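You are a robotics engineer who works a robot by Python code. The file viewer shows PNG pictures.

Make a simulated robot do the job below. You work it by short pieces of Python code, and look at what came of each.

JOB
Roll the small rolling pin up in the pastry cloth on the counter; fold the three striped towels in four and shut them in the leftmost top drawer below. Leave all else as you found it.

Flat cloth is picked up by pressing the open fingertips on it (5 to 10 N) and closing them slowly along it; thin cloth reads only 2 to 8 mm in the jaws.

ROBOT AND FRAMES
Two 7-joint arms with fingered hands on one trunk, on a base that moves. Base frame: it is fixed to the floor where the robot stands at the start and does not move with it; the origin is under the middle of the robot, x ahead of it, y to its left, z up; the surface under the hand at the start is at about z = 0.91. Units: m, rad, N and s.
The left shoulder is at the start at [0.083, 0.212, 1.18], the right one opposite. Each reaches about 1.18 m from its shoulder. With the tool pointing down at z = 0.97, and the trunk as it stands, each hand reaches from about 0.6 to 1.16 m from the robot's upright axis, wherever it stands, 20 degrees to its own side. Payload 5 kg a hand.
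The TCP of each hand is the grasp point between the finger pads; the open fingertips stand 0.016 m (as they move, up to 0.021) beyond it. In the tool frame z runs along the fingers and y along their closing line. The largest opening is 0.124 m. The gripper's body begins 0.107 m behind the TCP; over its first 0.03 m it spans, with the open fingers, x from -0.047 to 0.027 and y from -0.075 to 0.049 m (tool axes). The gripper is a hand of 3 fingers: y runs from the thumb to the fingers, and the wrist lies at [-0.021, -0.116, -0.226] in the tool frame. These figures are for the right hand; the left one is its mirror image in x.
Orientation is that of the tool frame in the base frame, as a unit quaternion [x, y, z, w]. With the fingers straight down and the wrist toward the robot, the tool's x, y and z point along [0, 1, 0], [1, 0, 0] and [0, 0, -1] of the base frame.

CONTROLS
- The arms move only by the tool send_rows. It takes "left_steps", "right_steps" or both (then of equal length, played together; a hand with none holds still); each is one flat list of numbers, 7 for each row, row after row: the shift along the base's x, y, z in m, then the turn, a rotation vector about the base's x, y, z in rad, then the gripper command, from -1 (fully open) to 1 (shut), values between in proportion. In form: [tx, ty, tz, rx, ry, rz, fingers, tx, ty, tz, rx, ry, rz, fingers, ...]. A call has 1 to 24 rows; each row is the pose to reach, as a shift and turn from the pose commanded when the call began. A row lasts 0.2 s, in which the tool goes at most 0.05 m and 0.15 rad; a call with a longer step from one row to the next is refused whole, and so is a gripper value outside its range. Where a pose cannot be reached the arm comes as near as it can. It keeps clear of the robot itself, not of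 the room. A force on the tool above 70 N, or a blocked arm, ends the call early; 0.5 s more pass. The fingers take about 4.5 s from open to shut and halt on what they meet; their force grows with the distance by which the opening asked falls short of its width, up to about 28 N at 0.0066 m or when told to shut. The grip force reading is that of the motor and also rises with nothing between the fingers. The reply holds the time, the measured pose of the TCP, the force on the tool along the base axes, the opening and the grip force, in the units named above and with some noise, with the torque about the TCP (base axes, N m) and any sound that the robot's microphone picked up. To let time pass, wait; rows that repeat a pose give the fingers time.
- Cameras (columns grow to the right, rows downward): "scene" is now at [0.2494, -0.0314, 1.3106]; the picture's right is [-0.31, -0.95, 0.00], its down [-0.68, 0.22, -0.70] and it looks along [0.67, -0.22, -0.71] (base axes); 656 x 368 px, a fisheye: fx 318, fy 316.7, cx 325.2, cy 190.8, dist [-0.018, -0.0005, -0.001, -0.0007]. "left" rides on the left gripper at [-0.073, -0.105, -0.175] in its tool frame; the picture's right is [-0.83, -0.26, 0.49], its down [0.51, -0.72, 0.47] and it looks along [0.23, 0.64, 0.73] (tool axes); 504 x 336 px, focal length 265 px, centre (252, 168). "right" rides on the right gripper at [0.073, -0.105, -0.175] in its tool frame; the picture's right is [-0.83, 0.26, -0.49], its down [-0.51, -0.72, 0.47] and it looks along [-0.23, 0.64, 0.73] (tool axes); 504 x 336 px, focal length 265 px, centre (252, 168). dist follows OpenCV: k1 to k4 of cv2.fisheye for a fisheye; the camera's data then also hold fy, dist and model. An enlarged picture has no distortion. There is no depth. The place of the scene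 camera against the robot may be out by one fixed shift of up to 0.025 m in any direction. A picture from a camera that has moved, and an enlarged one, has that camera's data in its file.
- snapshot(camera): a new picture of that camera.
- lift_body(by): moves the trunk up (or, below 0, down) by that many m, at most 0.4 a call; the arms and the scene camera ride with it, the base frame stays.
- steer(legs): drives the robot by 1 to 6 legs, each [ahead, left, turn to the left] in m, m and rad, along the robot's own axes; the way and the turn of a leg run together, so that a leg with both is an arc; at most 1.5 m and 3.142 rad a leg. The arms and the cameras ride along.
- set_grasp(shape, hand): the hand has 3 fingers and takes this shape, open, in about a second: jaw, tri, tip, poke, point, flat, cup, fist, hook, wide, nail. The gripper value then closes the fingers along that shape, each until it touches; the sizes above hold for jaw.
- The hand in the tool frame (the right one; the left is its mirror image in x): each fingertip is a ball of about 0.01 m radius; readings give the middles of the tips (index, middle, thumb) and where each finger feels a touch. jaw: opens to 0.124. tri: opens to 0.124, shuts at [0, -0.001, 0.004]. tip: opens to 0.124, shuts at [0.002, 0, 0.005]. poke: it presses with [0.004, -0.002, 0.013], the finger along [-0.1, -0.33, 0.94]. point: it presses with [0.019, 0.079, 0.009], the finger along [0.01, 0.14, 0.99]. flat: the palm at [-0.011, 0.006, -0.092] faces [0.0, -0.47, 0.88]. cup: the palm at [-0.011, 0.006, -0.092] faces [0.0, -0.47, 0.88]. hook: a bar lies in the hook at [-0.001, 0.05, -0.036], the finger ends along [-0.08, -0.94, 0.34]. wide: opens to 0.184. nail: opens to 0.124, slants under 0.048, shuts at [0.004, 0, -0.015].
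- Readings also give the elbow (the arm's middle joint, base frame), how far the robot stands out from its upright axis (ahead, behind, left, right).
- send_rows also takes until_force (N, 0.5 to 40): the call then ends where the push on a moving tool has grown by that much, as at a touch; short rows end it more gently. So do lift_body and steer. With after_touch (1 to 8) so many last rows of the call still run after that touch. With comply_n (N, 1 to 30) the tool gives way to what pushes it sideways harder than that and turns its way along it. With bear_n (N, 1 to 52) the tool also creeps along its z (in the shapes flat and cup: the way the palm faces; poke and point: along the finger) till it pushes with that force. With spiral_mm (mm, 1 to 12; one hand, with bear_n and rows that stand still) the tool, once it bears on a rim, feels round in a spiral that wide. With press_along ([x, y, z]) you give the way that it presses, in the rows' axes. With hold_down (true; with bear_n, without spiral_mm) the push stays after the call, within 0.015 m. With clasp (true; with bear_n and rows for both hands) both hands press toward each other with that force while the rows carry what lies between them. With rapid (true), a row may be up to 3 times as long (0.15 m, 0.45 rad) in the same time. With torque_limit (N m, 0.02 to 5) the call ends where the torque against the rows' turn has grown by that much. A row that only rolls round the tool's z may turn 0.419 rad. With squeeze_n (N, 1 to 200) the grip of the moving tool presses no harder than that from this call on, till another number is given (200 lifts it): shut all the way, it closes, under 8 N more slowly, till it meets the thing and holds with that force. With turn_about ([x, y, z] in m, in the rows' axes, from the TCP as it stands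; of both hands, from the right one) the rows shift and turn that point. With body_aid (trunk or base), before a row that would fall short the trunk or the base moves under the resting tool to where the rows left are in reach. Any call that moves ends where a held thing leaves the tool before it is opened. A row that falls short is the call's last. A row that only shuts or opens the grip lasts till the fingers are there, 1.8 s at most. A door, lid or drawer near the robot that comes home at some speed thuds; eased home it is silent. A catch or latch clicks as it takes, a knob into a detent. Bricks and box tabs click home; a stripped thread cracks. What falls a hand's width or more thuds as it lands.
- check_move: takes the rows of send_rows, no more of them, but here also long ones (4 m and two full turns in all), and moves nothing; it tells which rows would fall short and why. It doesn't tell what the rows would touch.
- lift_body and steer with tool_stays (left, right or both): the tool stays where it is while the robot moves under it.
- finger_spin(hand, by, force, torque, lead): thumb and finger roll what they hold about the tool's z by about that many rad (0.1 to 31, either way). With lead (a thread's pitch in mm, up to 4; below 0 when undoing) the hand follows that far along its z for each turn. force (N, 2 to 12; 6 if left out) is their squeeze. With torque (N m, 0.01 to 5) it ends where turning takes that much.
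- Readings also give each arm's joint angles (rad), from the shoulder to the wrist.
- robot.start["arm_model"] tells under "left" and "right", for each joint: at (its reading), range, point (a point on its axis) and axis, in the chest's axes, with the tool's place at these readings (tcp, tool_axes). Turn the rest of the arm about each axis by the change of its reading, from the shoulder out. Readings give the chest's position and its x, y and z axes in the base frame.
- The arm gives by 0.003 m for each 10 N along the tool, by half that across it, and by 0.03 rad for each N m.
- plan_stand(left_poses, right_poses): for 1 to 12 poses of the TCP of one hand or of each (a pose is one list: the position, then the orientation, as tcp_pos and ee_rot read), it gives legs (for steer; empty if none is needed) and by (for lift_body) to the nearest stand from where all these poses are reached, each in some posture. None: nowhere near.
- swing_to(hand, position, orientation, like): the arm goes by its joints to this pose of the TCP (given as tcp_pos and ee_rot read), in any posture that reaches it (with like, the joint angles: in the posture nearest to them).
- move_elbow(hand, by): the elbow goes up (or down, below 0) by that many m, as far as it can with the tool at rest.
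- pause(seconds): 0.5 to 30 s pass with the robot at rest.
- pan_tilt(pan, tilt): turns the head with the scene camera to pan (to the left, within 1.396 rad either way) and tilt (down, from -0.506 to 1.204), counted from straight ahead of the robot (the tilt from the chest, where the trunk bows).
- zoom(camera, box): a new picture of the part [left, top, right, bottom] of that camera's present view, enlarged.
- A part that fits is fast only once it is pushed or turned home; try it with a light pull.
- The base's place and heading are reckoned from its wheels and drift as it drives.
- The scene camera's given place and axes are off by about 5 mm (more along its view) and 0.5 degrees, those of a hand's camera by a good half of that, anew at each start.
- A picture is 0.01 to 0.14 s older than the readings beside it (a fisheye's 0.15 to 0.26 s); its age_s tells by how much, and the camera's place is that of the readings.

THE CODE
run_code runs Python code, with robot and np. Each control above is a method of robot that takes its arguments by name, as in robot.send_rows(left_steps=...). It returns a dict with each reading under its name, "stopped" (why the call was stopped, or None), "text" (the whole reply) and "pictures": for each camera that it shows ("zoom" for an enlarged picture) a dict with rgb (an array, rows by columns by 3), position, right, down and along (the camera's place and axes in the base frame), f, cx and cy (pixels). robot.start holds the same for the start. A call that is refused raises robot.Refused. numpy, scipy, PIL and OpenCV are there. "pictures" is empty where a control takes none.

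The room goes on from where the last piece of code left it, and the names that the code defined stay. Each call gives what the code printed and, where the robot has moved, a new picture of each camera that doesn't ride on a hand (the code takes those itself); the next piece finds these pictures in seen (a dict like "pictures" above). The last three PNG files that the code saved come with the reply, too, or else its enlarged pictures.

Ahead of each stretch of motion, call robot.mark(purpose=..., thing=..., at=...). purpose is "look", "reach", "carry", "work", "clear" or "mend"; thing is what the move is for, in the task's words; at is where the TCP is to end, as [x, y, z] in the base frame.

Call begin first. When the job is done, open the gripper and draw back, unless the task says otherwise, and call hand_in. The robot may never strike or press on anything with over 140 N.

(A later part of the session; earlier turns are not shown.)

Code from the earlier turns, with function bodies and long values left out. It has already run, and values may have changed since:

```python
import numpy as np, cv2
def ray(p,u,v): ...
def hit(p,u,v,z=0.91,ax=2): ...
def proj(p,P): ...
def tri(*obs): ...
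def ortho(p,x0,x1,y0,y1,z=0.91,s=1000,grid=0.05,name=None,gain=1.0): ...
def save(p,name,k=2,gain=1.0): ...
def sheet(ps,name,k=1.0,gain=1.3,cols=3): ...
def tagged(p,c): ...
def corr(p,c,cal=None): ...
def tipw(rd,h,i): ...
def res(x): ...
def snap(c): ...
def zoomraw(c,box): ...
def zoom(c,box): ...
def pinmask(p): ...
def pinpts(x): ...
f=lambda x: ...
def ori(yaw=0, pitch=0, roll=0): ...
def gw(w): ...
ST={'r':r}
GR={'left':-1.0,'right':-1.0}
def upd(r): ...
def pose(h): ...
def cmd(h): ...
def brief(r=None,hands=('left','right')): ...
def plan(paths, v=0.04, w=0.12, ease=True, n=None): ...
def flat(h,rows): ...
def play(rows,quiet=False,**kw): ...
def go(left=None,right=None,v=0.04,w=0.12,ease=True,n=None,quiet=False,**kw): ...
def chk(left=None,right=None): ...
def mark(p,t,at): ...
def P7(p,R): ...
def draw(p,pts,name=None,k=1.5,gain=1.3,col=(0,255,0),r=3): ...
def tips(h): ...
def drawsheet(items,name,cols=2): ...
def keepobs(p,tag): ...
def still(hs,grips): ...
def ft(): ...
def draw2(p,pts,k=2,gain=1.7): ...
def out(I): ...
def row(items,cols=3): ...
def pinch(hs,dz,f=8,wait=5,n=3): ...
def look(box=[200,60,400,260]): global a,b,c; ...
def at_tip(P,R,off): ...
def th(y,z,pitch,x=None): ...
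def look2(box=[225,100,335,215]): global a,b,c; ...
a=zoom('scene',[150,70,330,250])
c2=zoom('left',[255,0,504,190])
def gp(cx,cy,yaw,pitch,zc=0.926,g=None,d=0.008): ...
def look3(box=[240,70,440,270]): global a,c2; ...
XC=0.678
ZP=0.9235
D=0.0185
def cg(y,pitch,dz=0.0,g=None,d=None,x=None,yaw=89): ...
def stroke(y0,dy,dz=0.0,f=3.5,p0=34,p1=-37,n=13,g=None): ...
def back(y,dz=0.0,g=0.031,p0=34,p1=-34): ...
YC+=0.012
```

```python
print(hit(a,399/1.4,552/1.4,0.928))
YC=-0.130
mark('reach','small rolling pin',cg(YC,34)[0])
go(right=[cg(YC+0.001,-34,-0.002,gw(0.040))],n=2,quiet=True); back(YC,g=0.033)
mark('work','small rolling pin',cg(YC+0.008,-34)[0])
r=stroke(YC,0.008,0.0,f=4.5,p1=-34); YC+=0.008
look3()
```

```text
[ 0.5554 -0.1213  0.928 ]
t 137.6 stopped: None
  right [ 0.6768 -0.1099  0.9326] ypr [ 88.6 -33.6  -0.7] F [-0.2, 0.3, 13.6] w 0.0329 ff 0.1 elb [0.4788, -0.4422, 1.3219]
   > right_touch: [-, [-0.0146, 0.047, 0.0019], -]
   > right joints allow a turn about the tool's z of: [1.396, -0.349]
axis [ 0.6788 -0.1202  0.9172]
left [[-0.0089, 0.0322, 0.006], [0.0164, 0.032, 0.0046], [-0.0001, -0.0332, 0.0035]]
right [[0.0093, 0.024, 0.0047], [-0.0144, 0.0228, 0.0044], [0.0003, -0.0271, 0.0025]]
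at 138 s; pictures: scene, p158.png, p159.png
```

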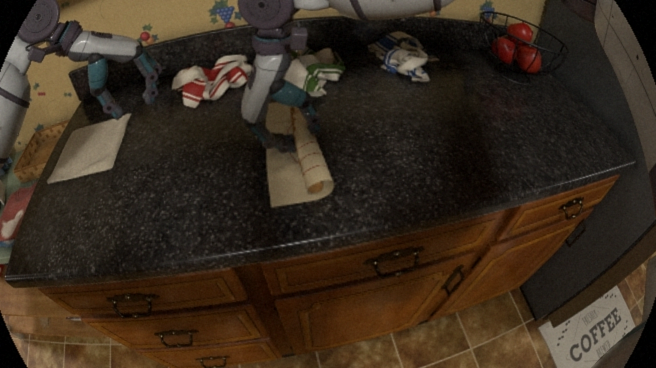

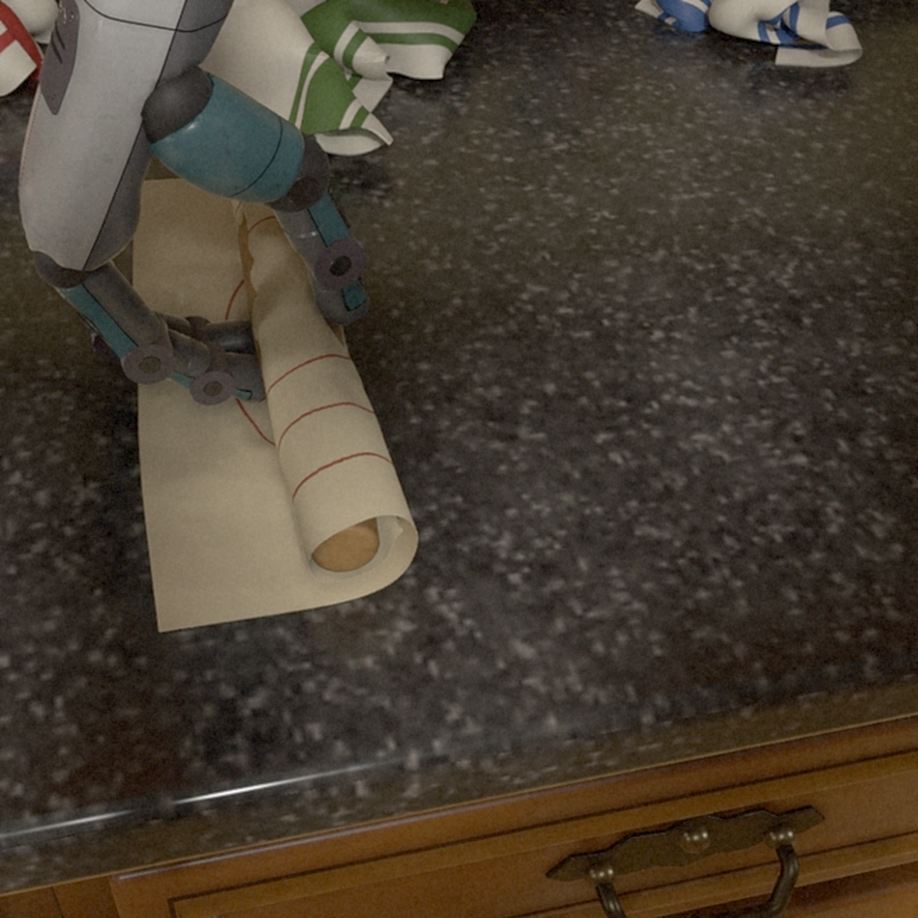

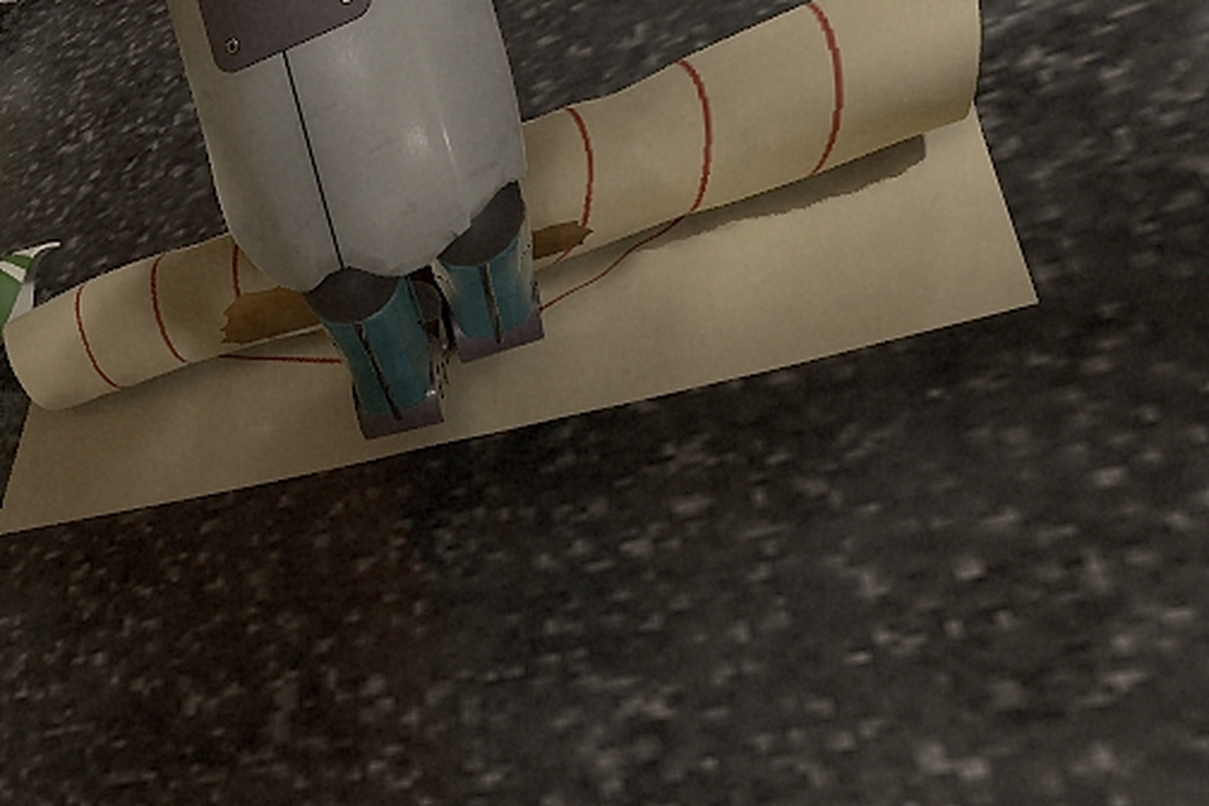

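```python
YC=-0.116
mark('reach','small rolling pin',cg(YC,34)[0])
go(right=[cg(YC-0.001,-33,-0.002,gw(0.042))],n=2,quiet=True); back(YC,dz=0.003,g=0.033,p1=-33)
look3([220,70,400,250]); b=snap('right')
row([ortho(p,0.48,0.87,-0.22,0.03,z=0.93,s=2400,gain=1.5,grid=0.02) for p in (c2,b,a)]); print(tips('right'))
```

```text
[array([ 0.6677, -0.1044,  0.9557]), array([ 0.6925, -0.1048,  0.9558]), array([ 0.6753, -0.1503,  0.9285])]
at 142 s; pictures: scene, p160.png, p161.png, p162.png
```

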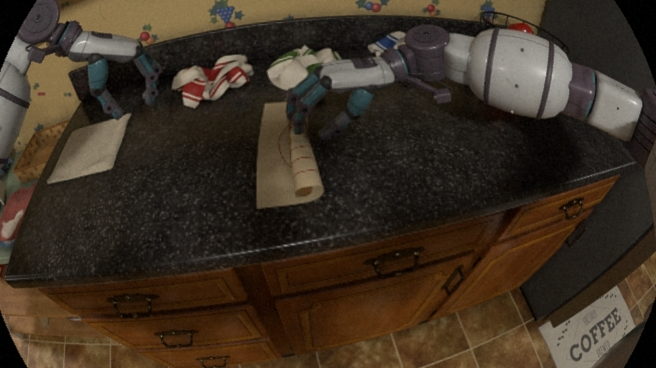

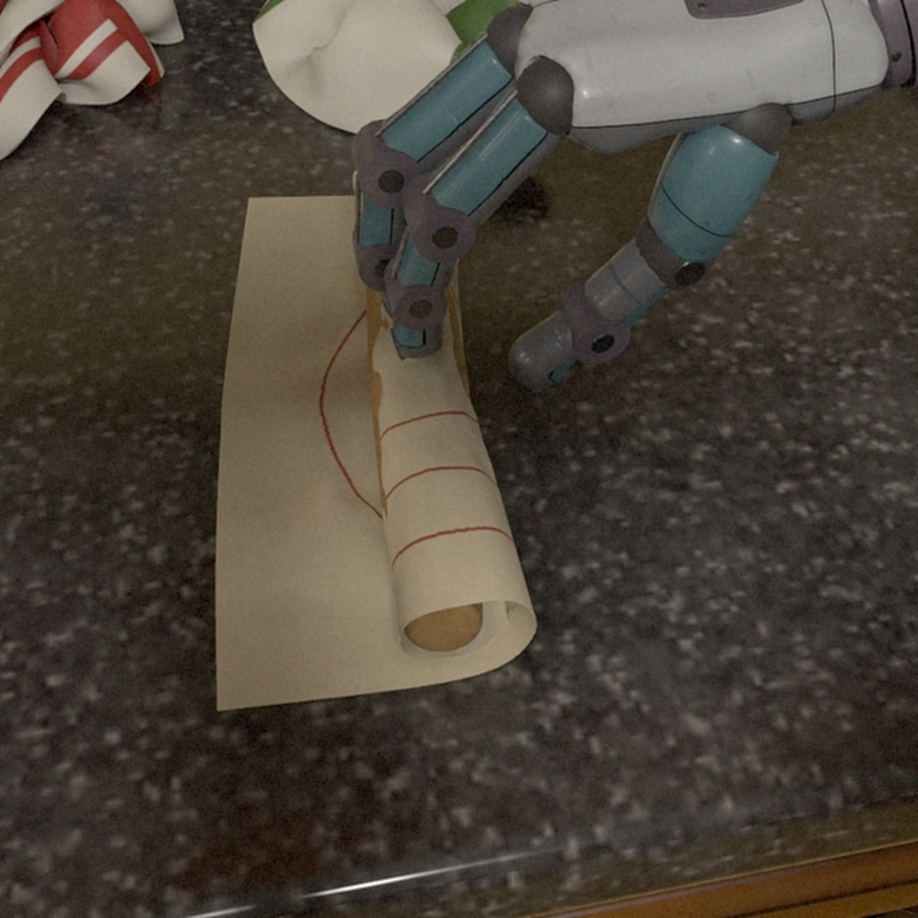

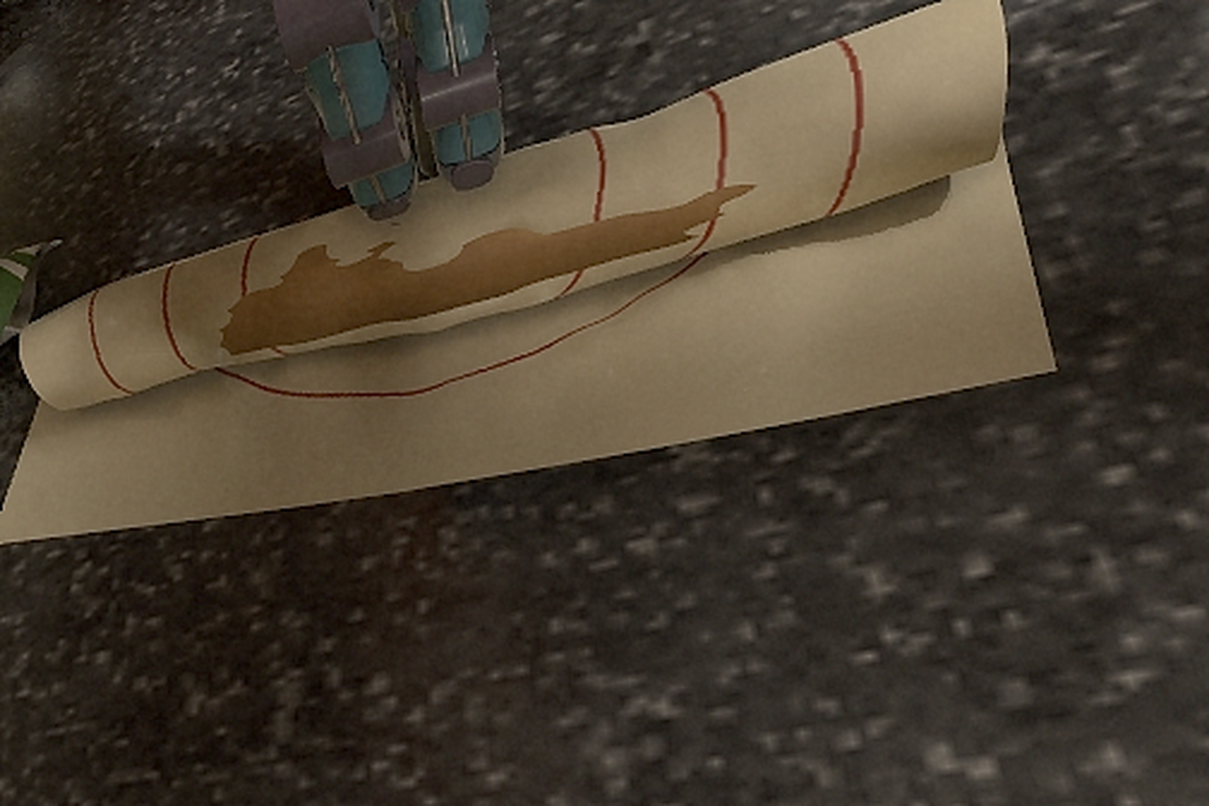

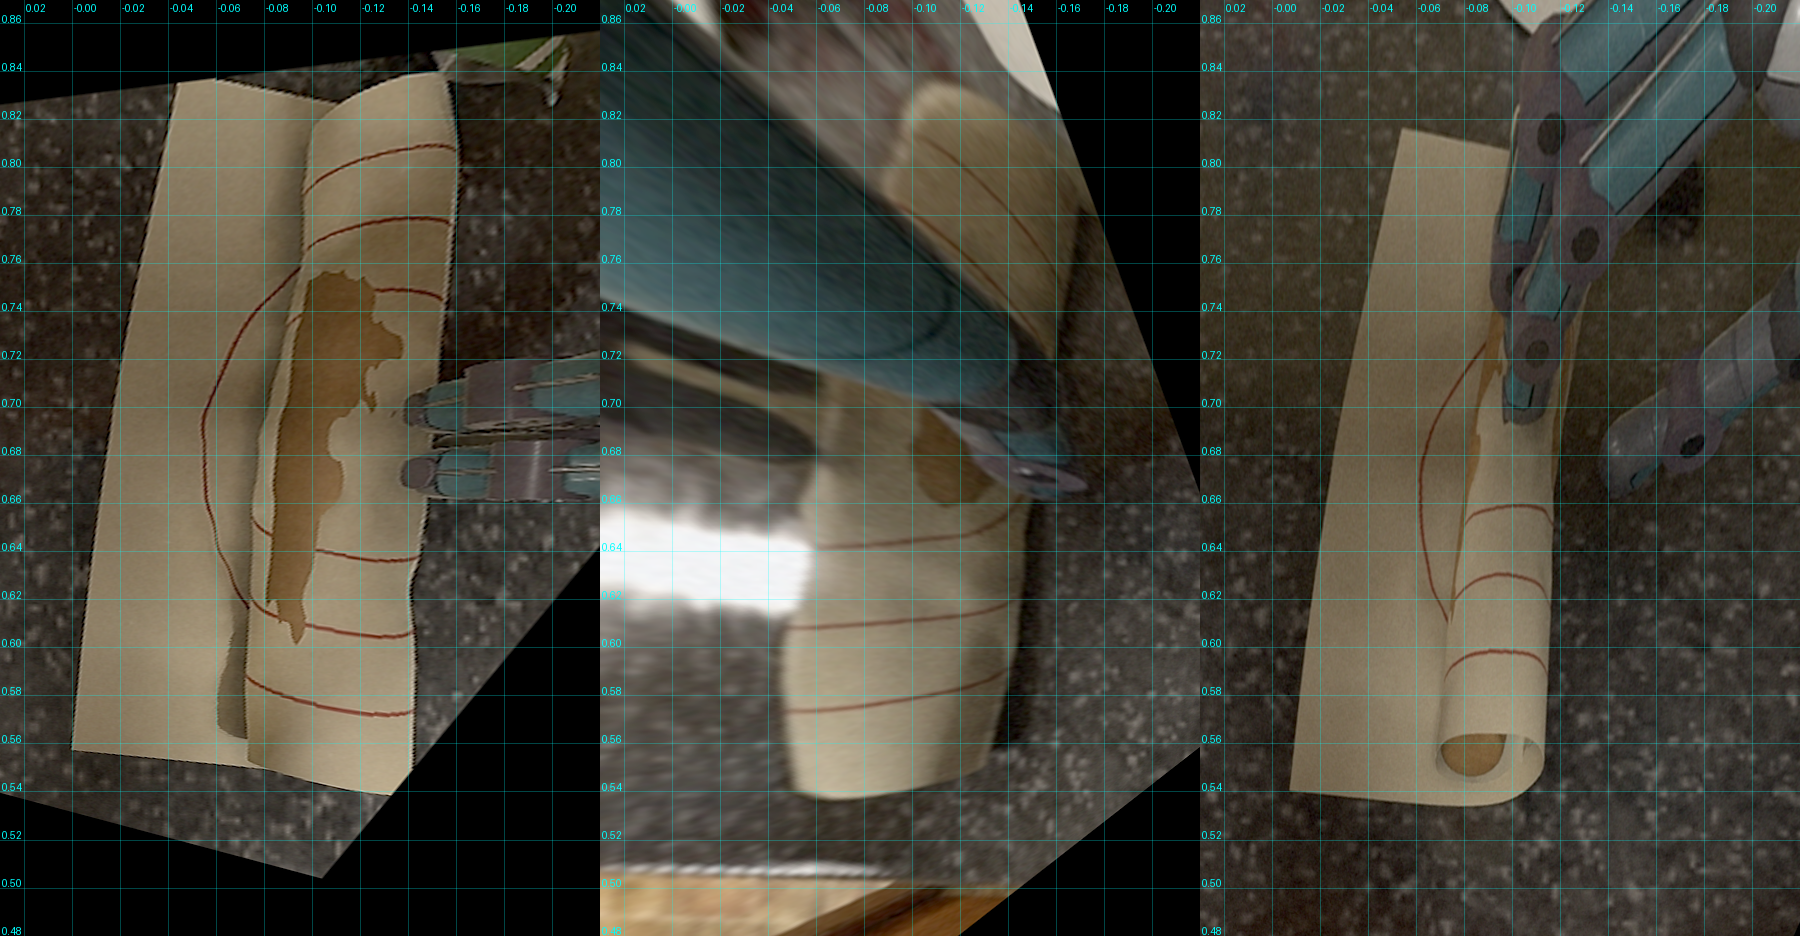

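```python
YAW=83
def cg(y,pitch,dz=0.0,g=None,d=None,x=None,yaw=None):
    return gp(XC if x is None else x,y,YAW if yaw is None else yaw,pitch,ZP+dz,g,D if d is None else d)
XC=0.684; YC=-0.105
chk(right=[cg(YC,34),cg(YC+0.018,-33),cg(YC+0.018,34),cg(YC+0.036,-33),cg(YC+0.036,34),cg(YC+0.054,-33)])
mark('work','small rolling pin',cg(YC+0.018,-33)[0])
go(right=[cg(YC,34,0.008)],n=2,quiet=True)
r=stroke(YC,0.018,0.0,f=4.5,p1=-33); YC+=0.018
look3([220,70,400,250])
```

```text
right hand would fall short: row 4, 6 (row 4: joint 2 at its end (1 is at the shoulder); short by 0.002 m and 0.052 rad; another posture of the arm reaches the last pose; with body_aid the robot looks for a place from which the rows are in reach)
right fingertips at the last pose, as now bent (base frame): [[0.676, -0.02, 0.919], [0.701, -0.023, 0.921], [0.68, -0.065, 0.951]]
t 146.1 stopped: None
  right [ 0.6842 -0.074   0.9325] ypr [ 82.4 -32.4  -0.7] F [2.6, 1.3, 14.0] w 0.0314 ff 0.1 elb [0.499, -0.438, 1.2561]
   > right_touch: [[0.0148, 0.026, 0.0156], [-0.0159, 0.0475, 0.0023], -]
   > right joints allow a turn about the tool's z of: [0.873, 0.0]
axis [ 0.6851 -0.0841  0.9169]
left [[-0.0089, 0.0322, 0.006], [0.0164, 0.032, 0.0046], [-0.0001, -0.0332, 0.0035]]
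right [[0.0087, 0.024, 0.0048], [-0.0159, 0.0254, 0.0047], [0.0001, -0.0271, 0.0023]]
at 146 s; pictures: scene, p163.png, p164.png
```

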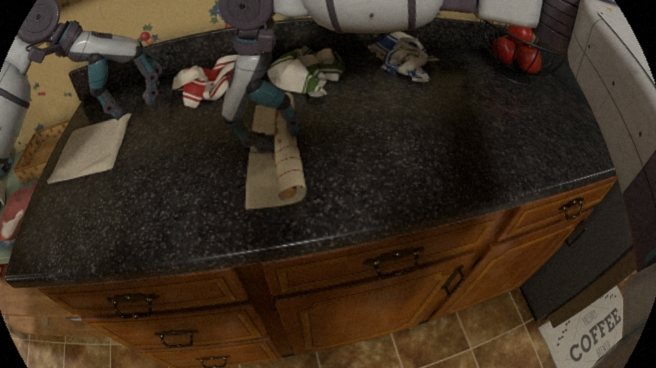

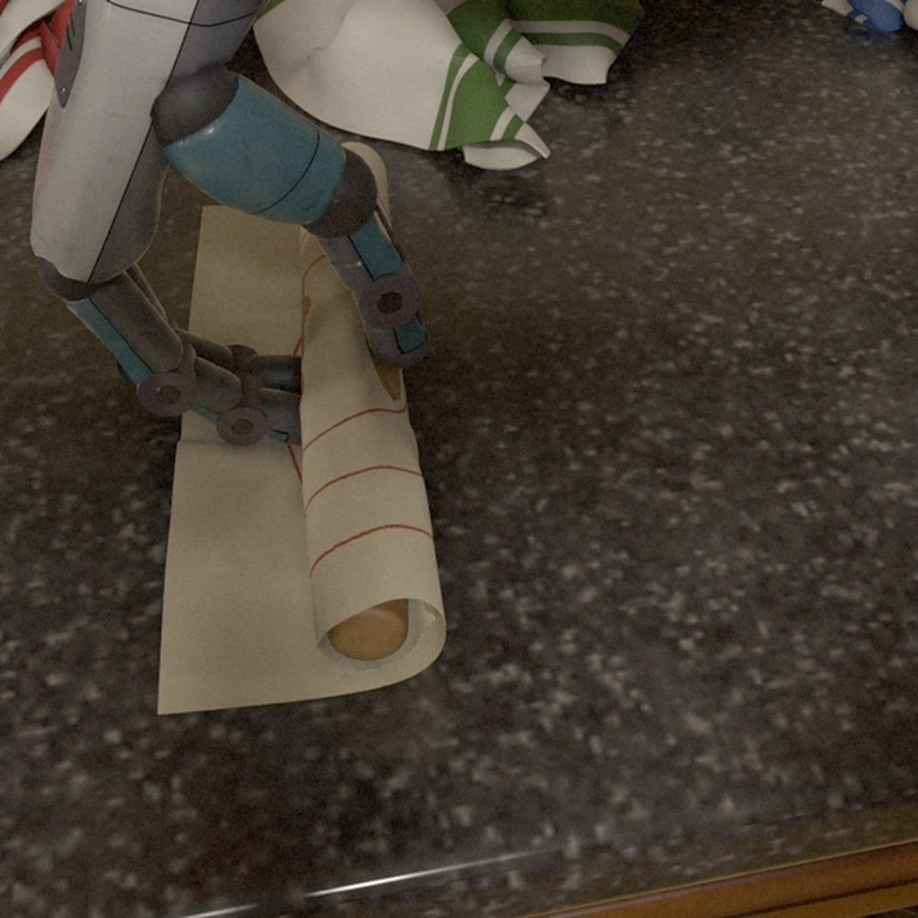

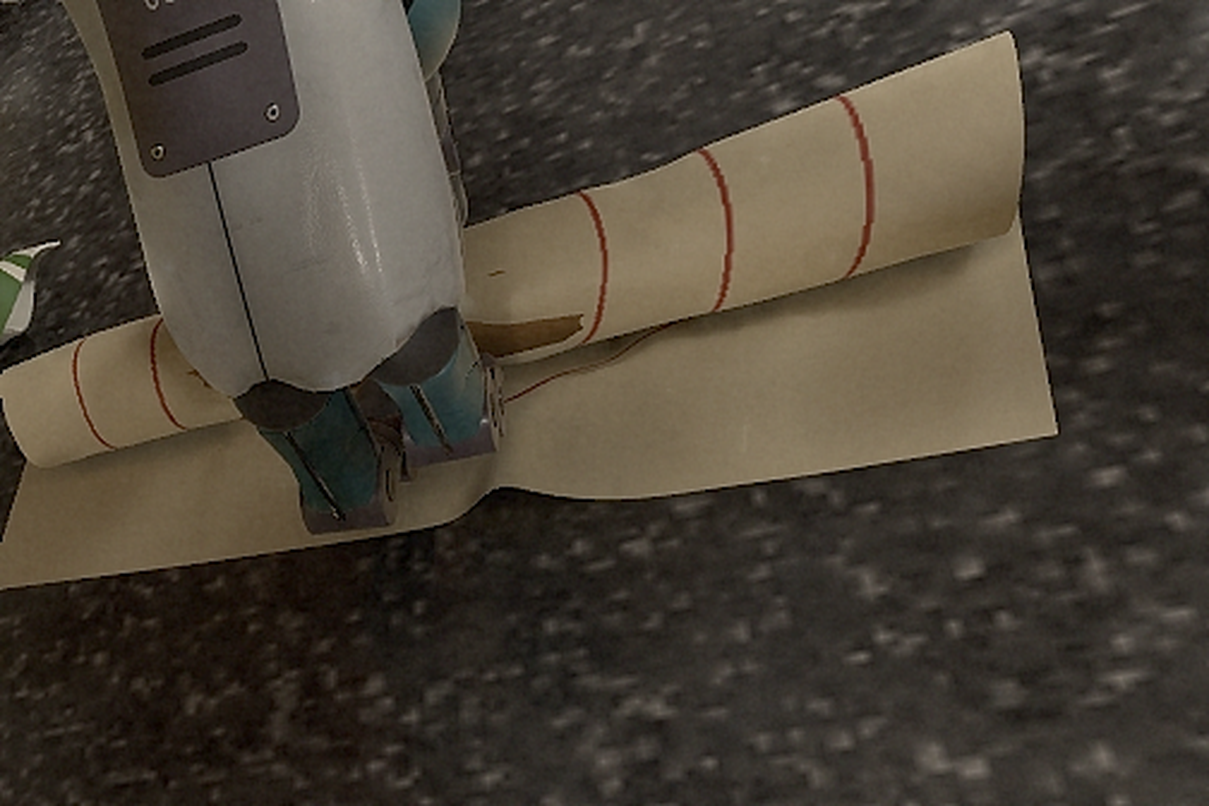

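```python
p,R=pose('right')
print(hit(a,368/1.4,633/1.4,0.928))
YC=-0.083; D=0.022
mark('reach','small rolling pin',cg(YC,38)[0])
go(right=[(p+[0,0.002,0.005],None,None)],n=2,quiet=True)
go(right=[cg(YC+0.002,-20,0.010,gw(0.031)),cg(YC,5,0.014,gw(0.026)),cg(YC,38,0.010,gw(0.021))],w=0.14,quiet=True)
look3([220,70,400,250]); print(tips('right'))
out(ortho(a,0.48,0.87,-0.2,0.05,z=0.93,s=2400,gain=1.5,grid=0.02))
```

```text
[ 0.5618 -0.0583  0.928 ]
[array([ 0.6734, -0.0785,  0.9531]), array([ 0.6971, -0.0817,  0.953 ]), array([ 0.6777, -0.1147,  0.9283])]
at 150 s; pictures: scene, p165.png, p166.png, p167.png
```

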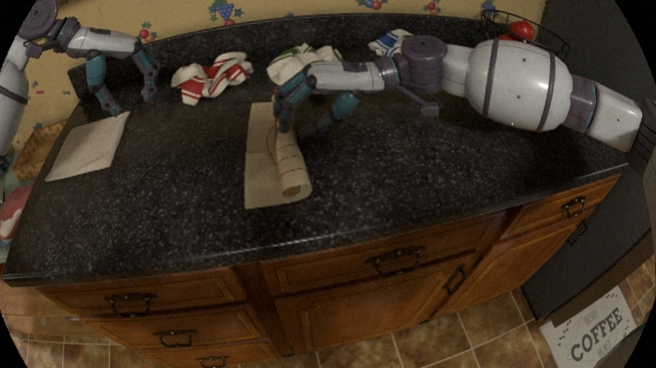

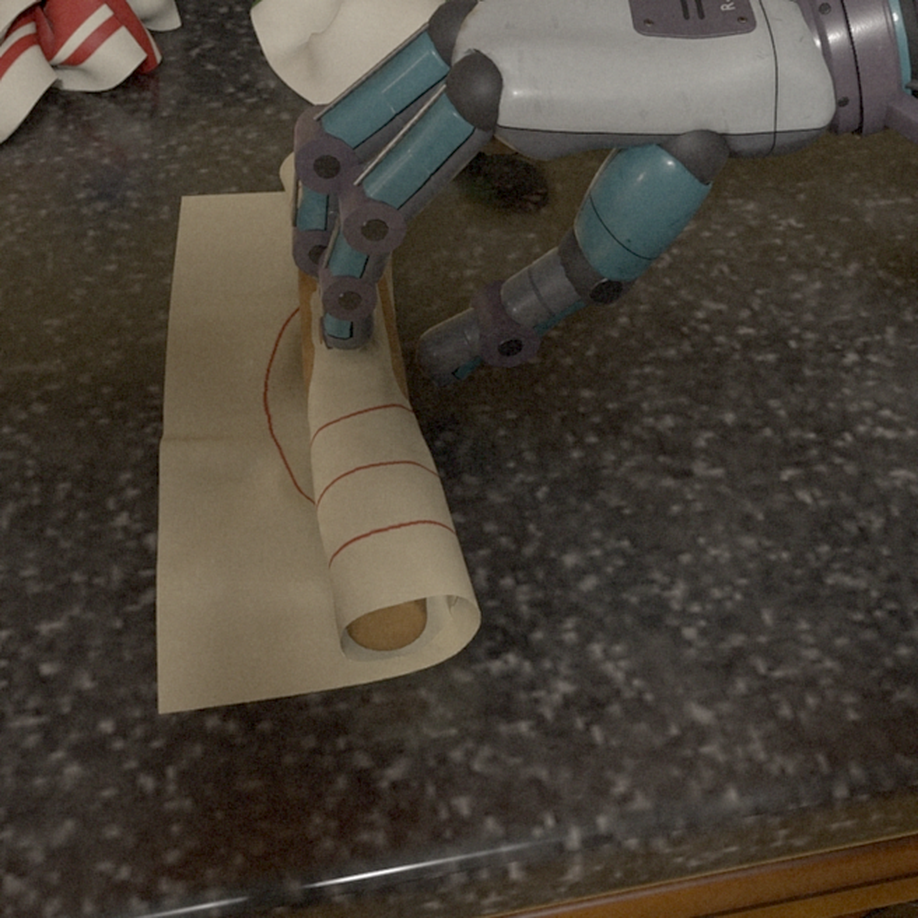

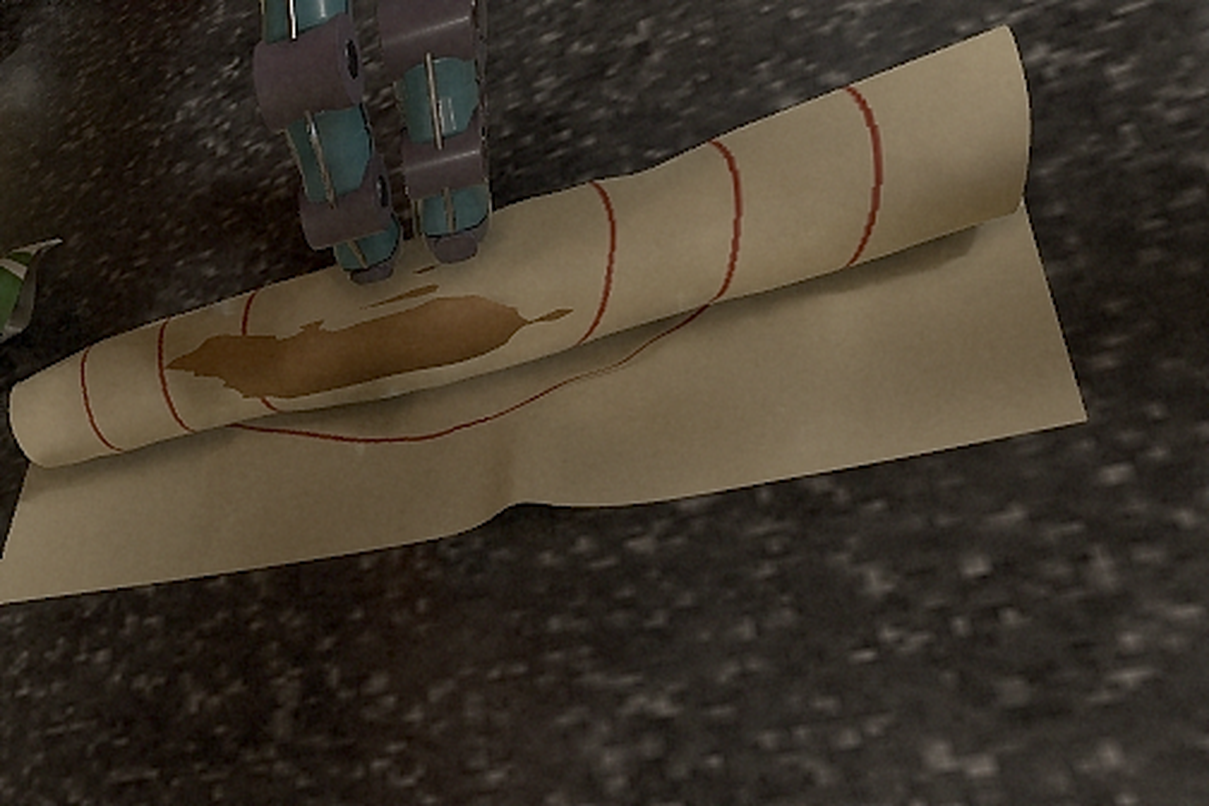

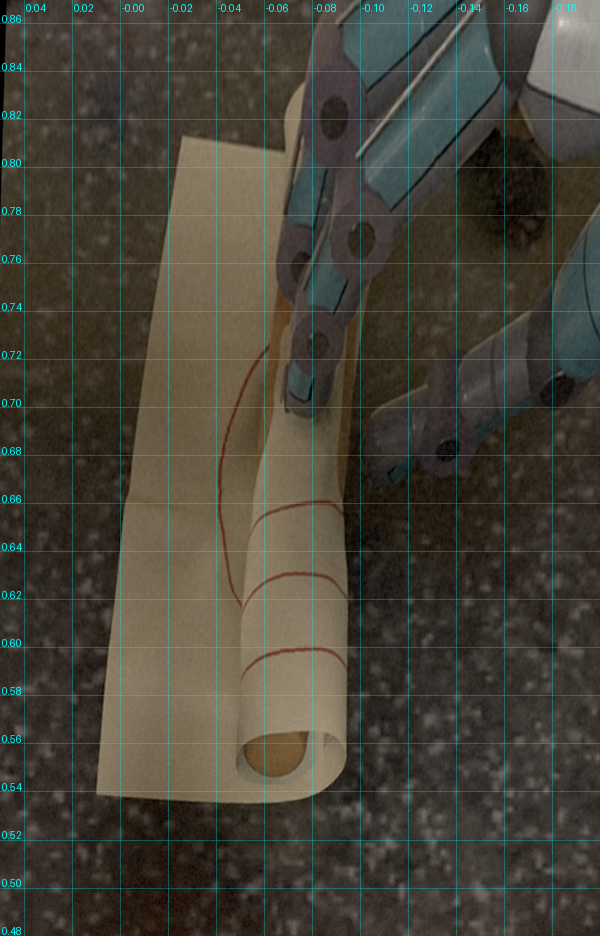

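```python
mark('work','small rolling pin',cg(YC+0.022,-29)[0])
YC=-0.082
r=stroke(YC,0.023,0.001,f=4.5,p0=39,p1=-29); YC+=0.023
look3([220,70,400,250]); print(tips('right'))
```

```text
t 154.0 stopped: None
  right [ 0.6839 -0.0499  0.9446] ypr [ 83.  -27.7   0.1] F [-0.3, 0.4, 1.8] w 0.0215 ff 0.0 elb [0.4979, -0.4372, 1.26]
   > right hand out of reach, approached as far as the arm can: row 16 (row 16: joint 2 at its end (1 is at the shoulder); short by 0.001 m and 0.017 rad)
   > right joints allow a turn about the tool's z of: [0.873, 0.0]
axis [ 0.6846 -0.0603  0.9251]
left [[-0.0089, 0.0322, 0.006], [0.0164, 0.032, 0.0046], [-0.0001, -0.0332, 0.0035]]
right [[0.0085, 0.0207, 0.005], [-0.016, 0.0198, 0.004], [0.0004, -0.0226, 0.0044]]
[array([ 0.6774, -0.033 ,  0.9306]), array([ 0.7017, -0.0363,  0.9318]), array([ 0.6808, -0.0717,  0.9512])]
at 154 s; pictures: scene, p168.png, p169.png
```

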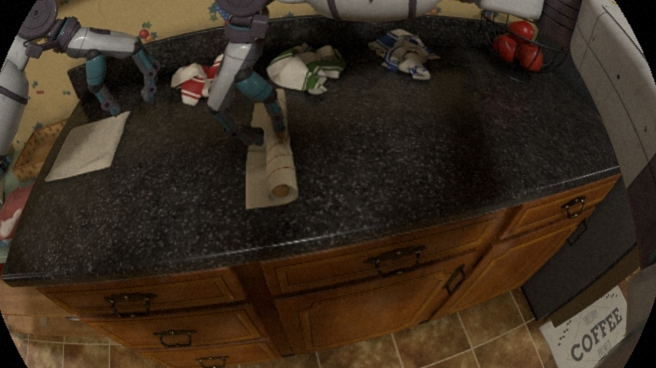

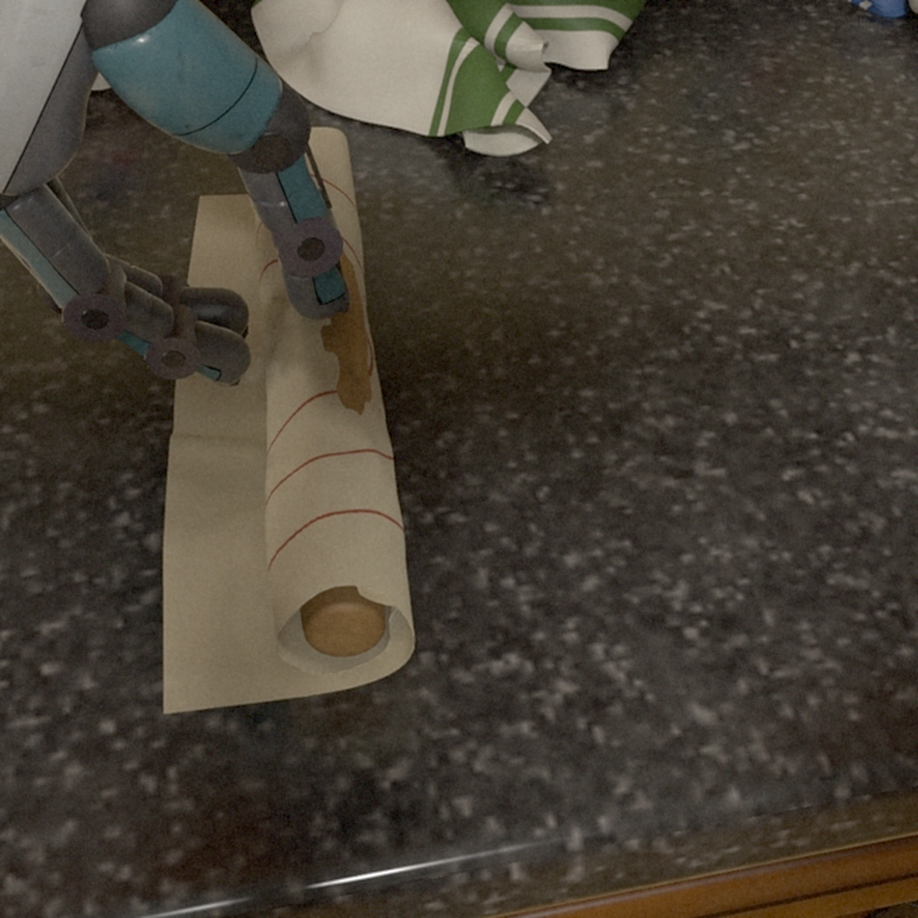

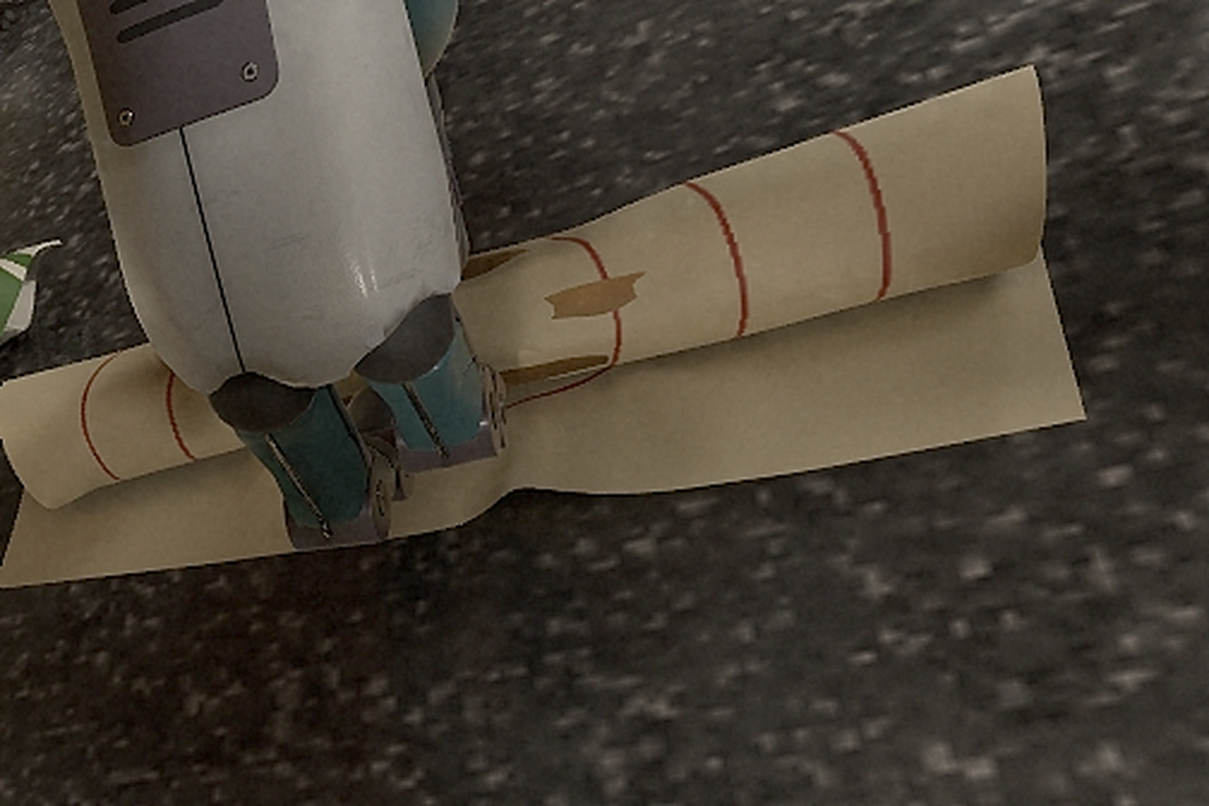

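```python
TH2=np.array(ST['r']['right_fingertips'][2]); t0=tips('right')[2]
fw3=np.array([np.cos(np.radians(84)),np.sin(np.radians(84)),0])
rows=[]
for t in np.arange(1,15)/14:
    ph=np.radians(-14+54*t); R=ori(83,-27.5+40*t)
    s=0.031*t+0.027*(np.sin(ph)+np.sin(np.radians(14))); dz=0.027*(np.cos(ph)-np.cos(np.radians(14)))
    rows.append((at_tip(t0+s*fw3+[0,0,dz-0.0007],R,TH2),R,GR['right']))
mark('work','small rolling pin',rows[-1][0])
play({'right':rows},bear_n=3.5,press_along=[0,0,-1])
look3([200,70,380,250]); print(tips('right'))
```

```text
t 157.5 stopped: None
  right [0.6886 0.0043 0.9407] ypr [83.1 12.6  0.2] F [-0.1, 0.2, 0.1] w 0.0213 ff 0.1 elb [0.4421, -0.5259, 1.125]
   > right joints allow a turn about the tool's z of: [1.92, -0.873]
[array([0.6827, 0.0265, 0.9404]), array([0.7069, 0.0224, 0.9411]), array([ 0.6863, -0.0144,  0.9324])]
at 158 s; pictures: scene, p170.png, p171.png
```

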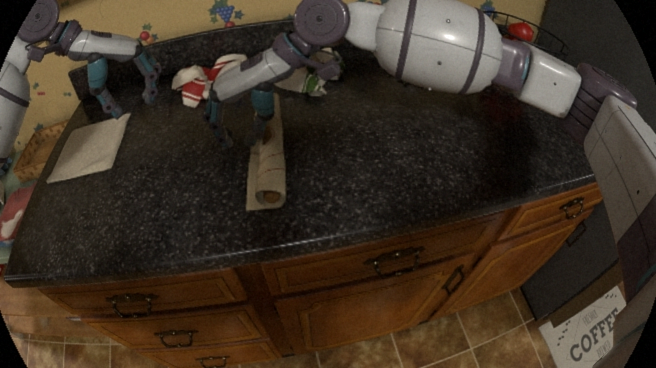

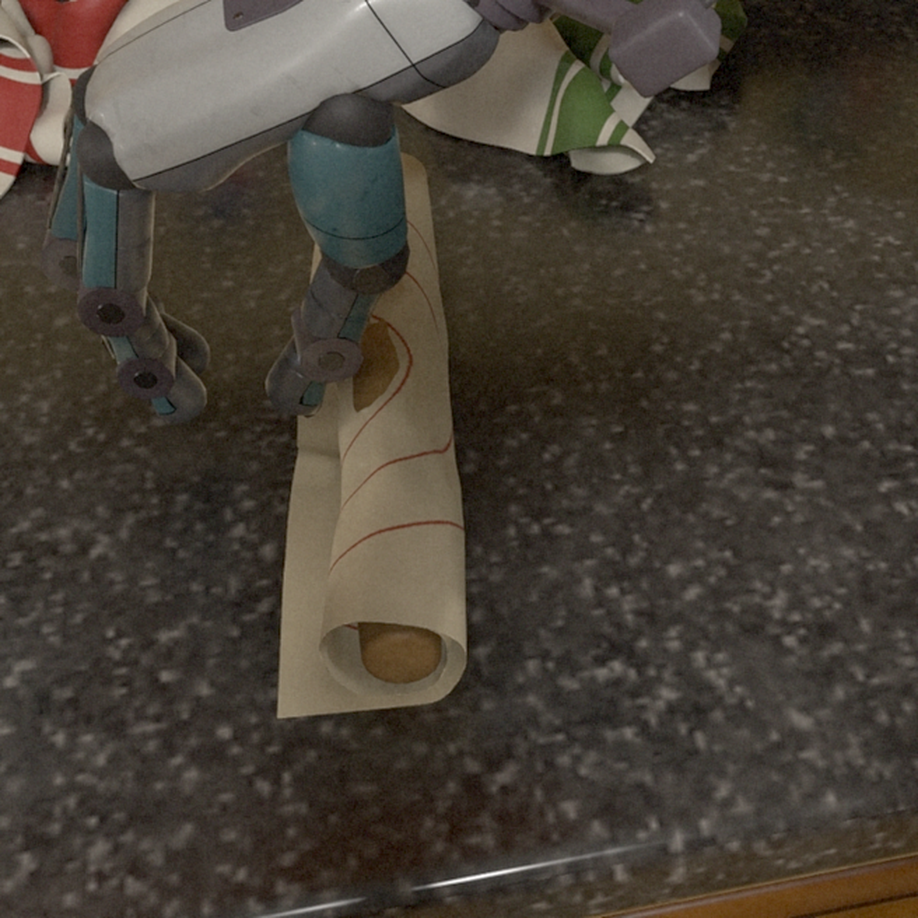

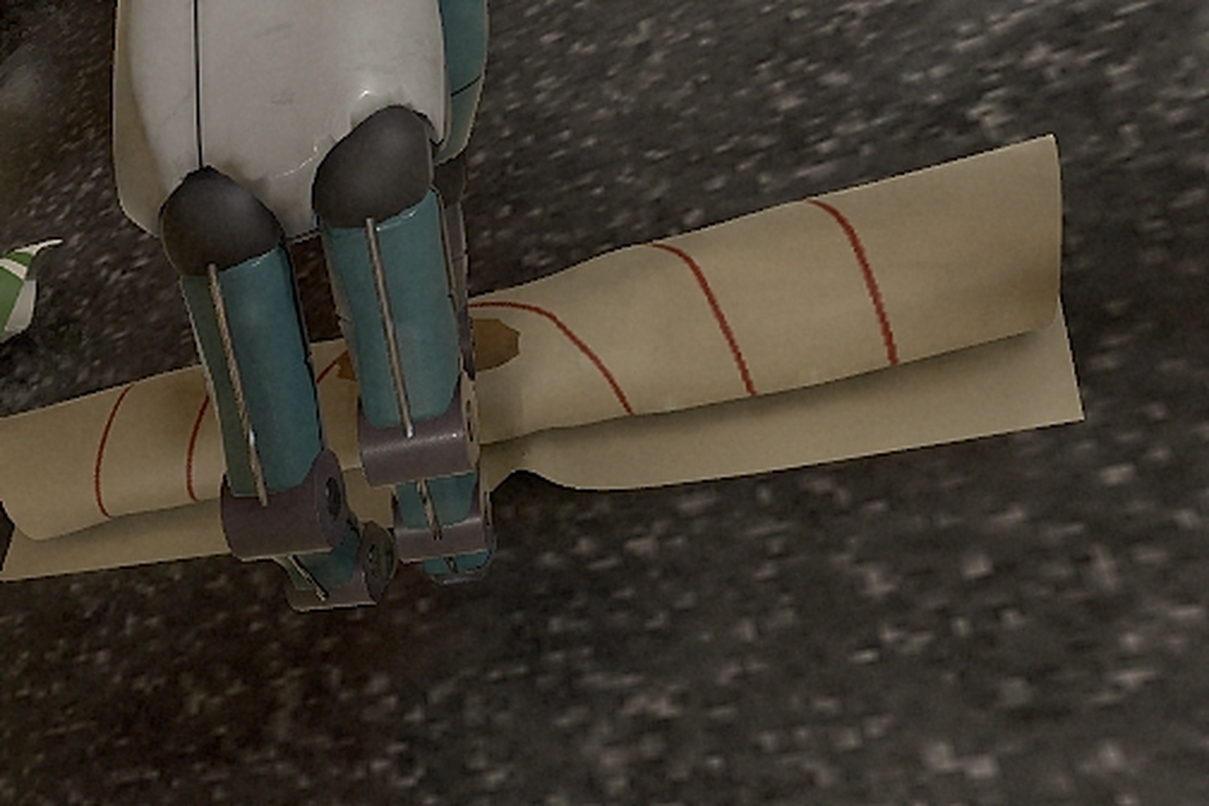

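```python
print(hit(a,401/1.4,652/1.4,0.928))
mark('reach','small rolling pin in the pastry cloth',[0.68,-0.047,0.932])
p,R=pose('right')
go(right=[(p+[0,0.003,0.03],None,gw(0.035)),gp(0.683,-0.046,85,10,0.975,gw(0.062),d=0.004)],n=8,quiet=True)
a=zoom('scene',[200,70,380,250]); b=snap('right')
row([ortho(p,0.48,0.87,-0.17,0.08,z=0.93,s=2400,gain=1.5,grid=0.02) for p in (b,a)]); print(tips('right'))
chk(right=[gp(0.68,-0.047,85,10,0.924,d=0.004),gp(0.67,-0.3,88,0,0.928,d=0.004),gp(0.66,-0.62,88,-14,0.924,d=0.004),gp(0.66,-0.62,88,38,0.924),gp(0.66,-0.60,88,-28,0.924)])
```

```text
[ 0.5589 -0.0329  0.928 ]
[array([ 0.6755, -0.006 ,  0.9816]), array([ 0.7002, -0.0088,  0.9808]), array([ 0.6782, -0.0866,  0.969 ])]
right hand would fall short: row 4 (row 4: joint 1, 5 at its end (1 is at the shoulder); short by 0.001 m and 0.07 rad; another posture of the arm reaches the last pose; with body_aid the robot looks for a place from which the rows are in reach)
right fingertips at the last pose, as now bent (base frame): [[0.65, -0.563, 0.907], [0.675, -0.564, 0.907], [0.657, -0.634, 0.947]]
at 160 s; pictures: scene, p172.png
```

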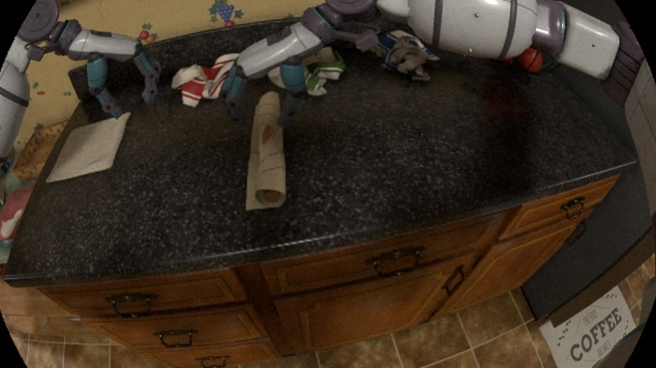

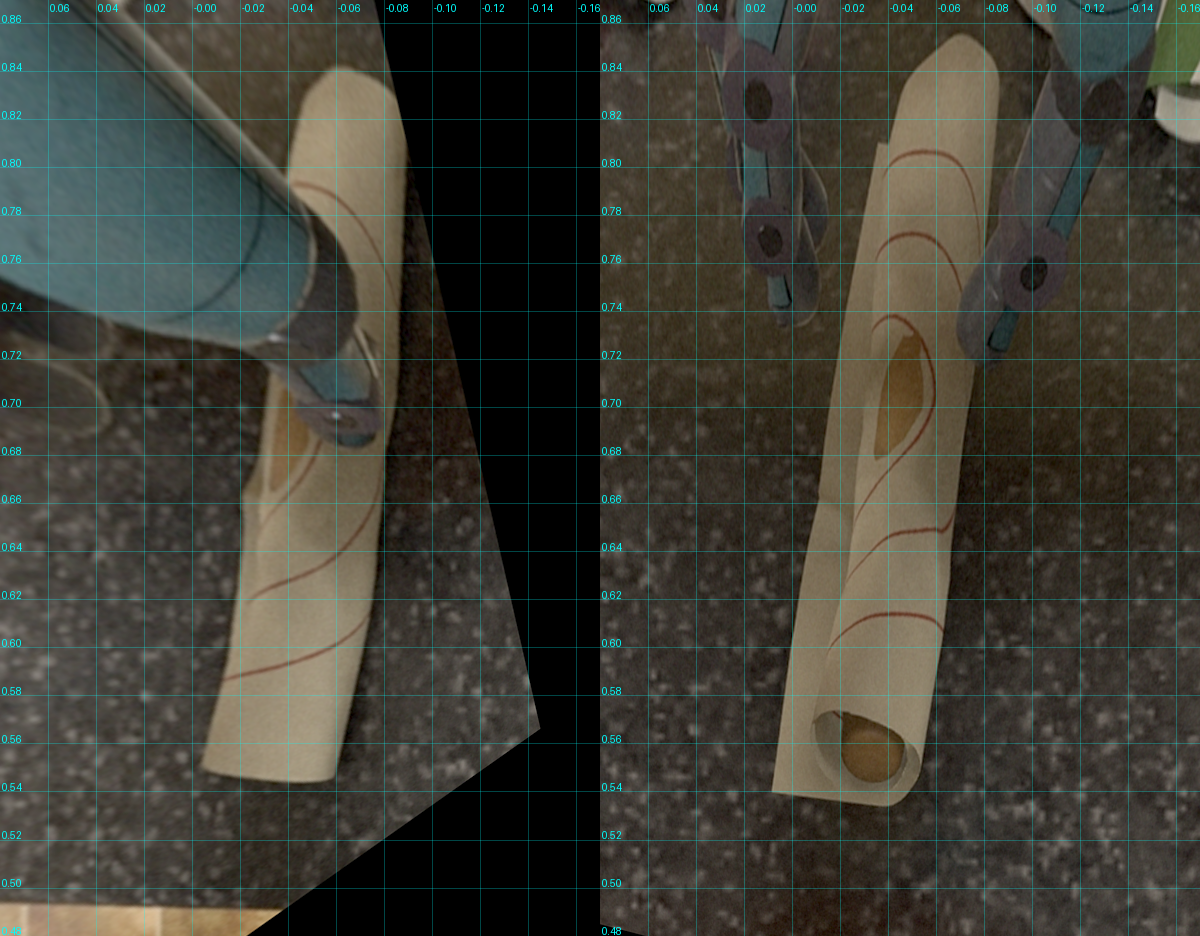

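```python
mark('reach','small rolling pin in the pastry cloth',[0.68,-0.054,0.928])
go(right=[gp(0.680,-0.053,83,6,0.945,gw(0.062),d=0.004),gp(0.680,-0.054,83,6,0.9245,gw(0.052),d=0.004)],v=0.014,quiet=True)
go(right=[(None,None,1.0)],n=2,squeeze_n=12); ft()
look3([200,70,380,250])
```

```text
t 162.4 stopped: None
  right [ 0.6782 -0.0543  0.928 ] ypr [83.1  6.2 -0.1] F [-0.1, 0.7, 0.6] w 0.035 ff 12.2 elb [0.4238, -0.547, 1.2162]
   > right_touch: [[0.0081, 0.0177, 0.0039], [-0.0156, 0.0197, 0.0057], -]
   > right joints allow a turn about the tool's z of: [0.349, -1.222]
left [[-0.0089, 0.0322, 0.006], [0.0164, 0.032, 0.0046], [-0.0001, -0.0332, 0.0035]]
right [[0.0093, 0.0263, 0.0047], [-0.0158, 0.0277, 0.005], [0.0, -0.0297, 0.004]]
at 163 s; pictures: scene, p173.png, p174.png
```

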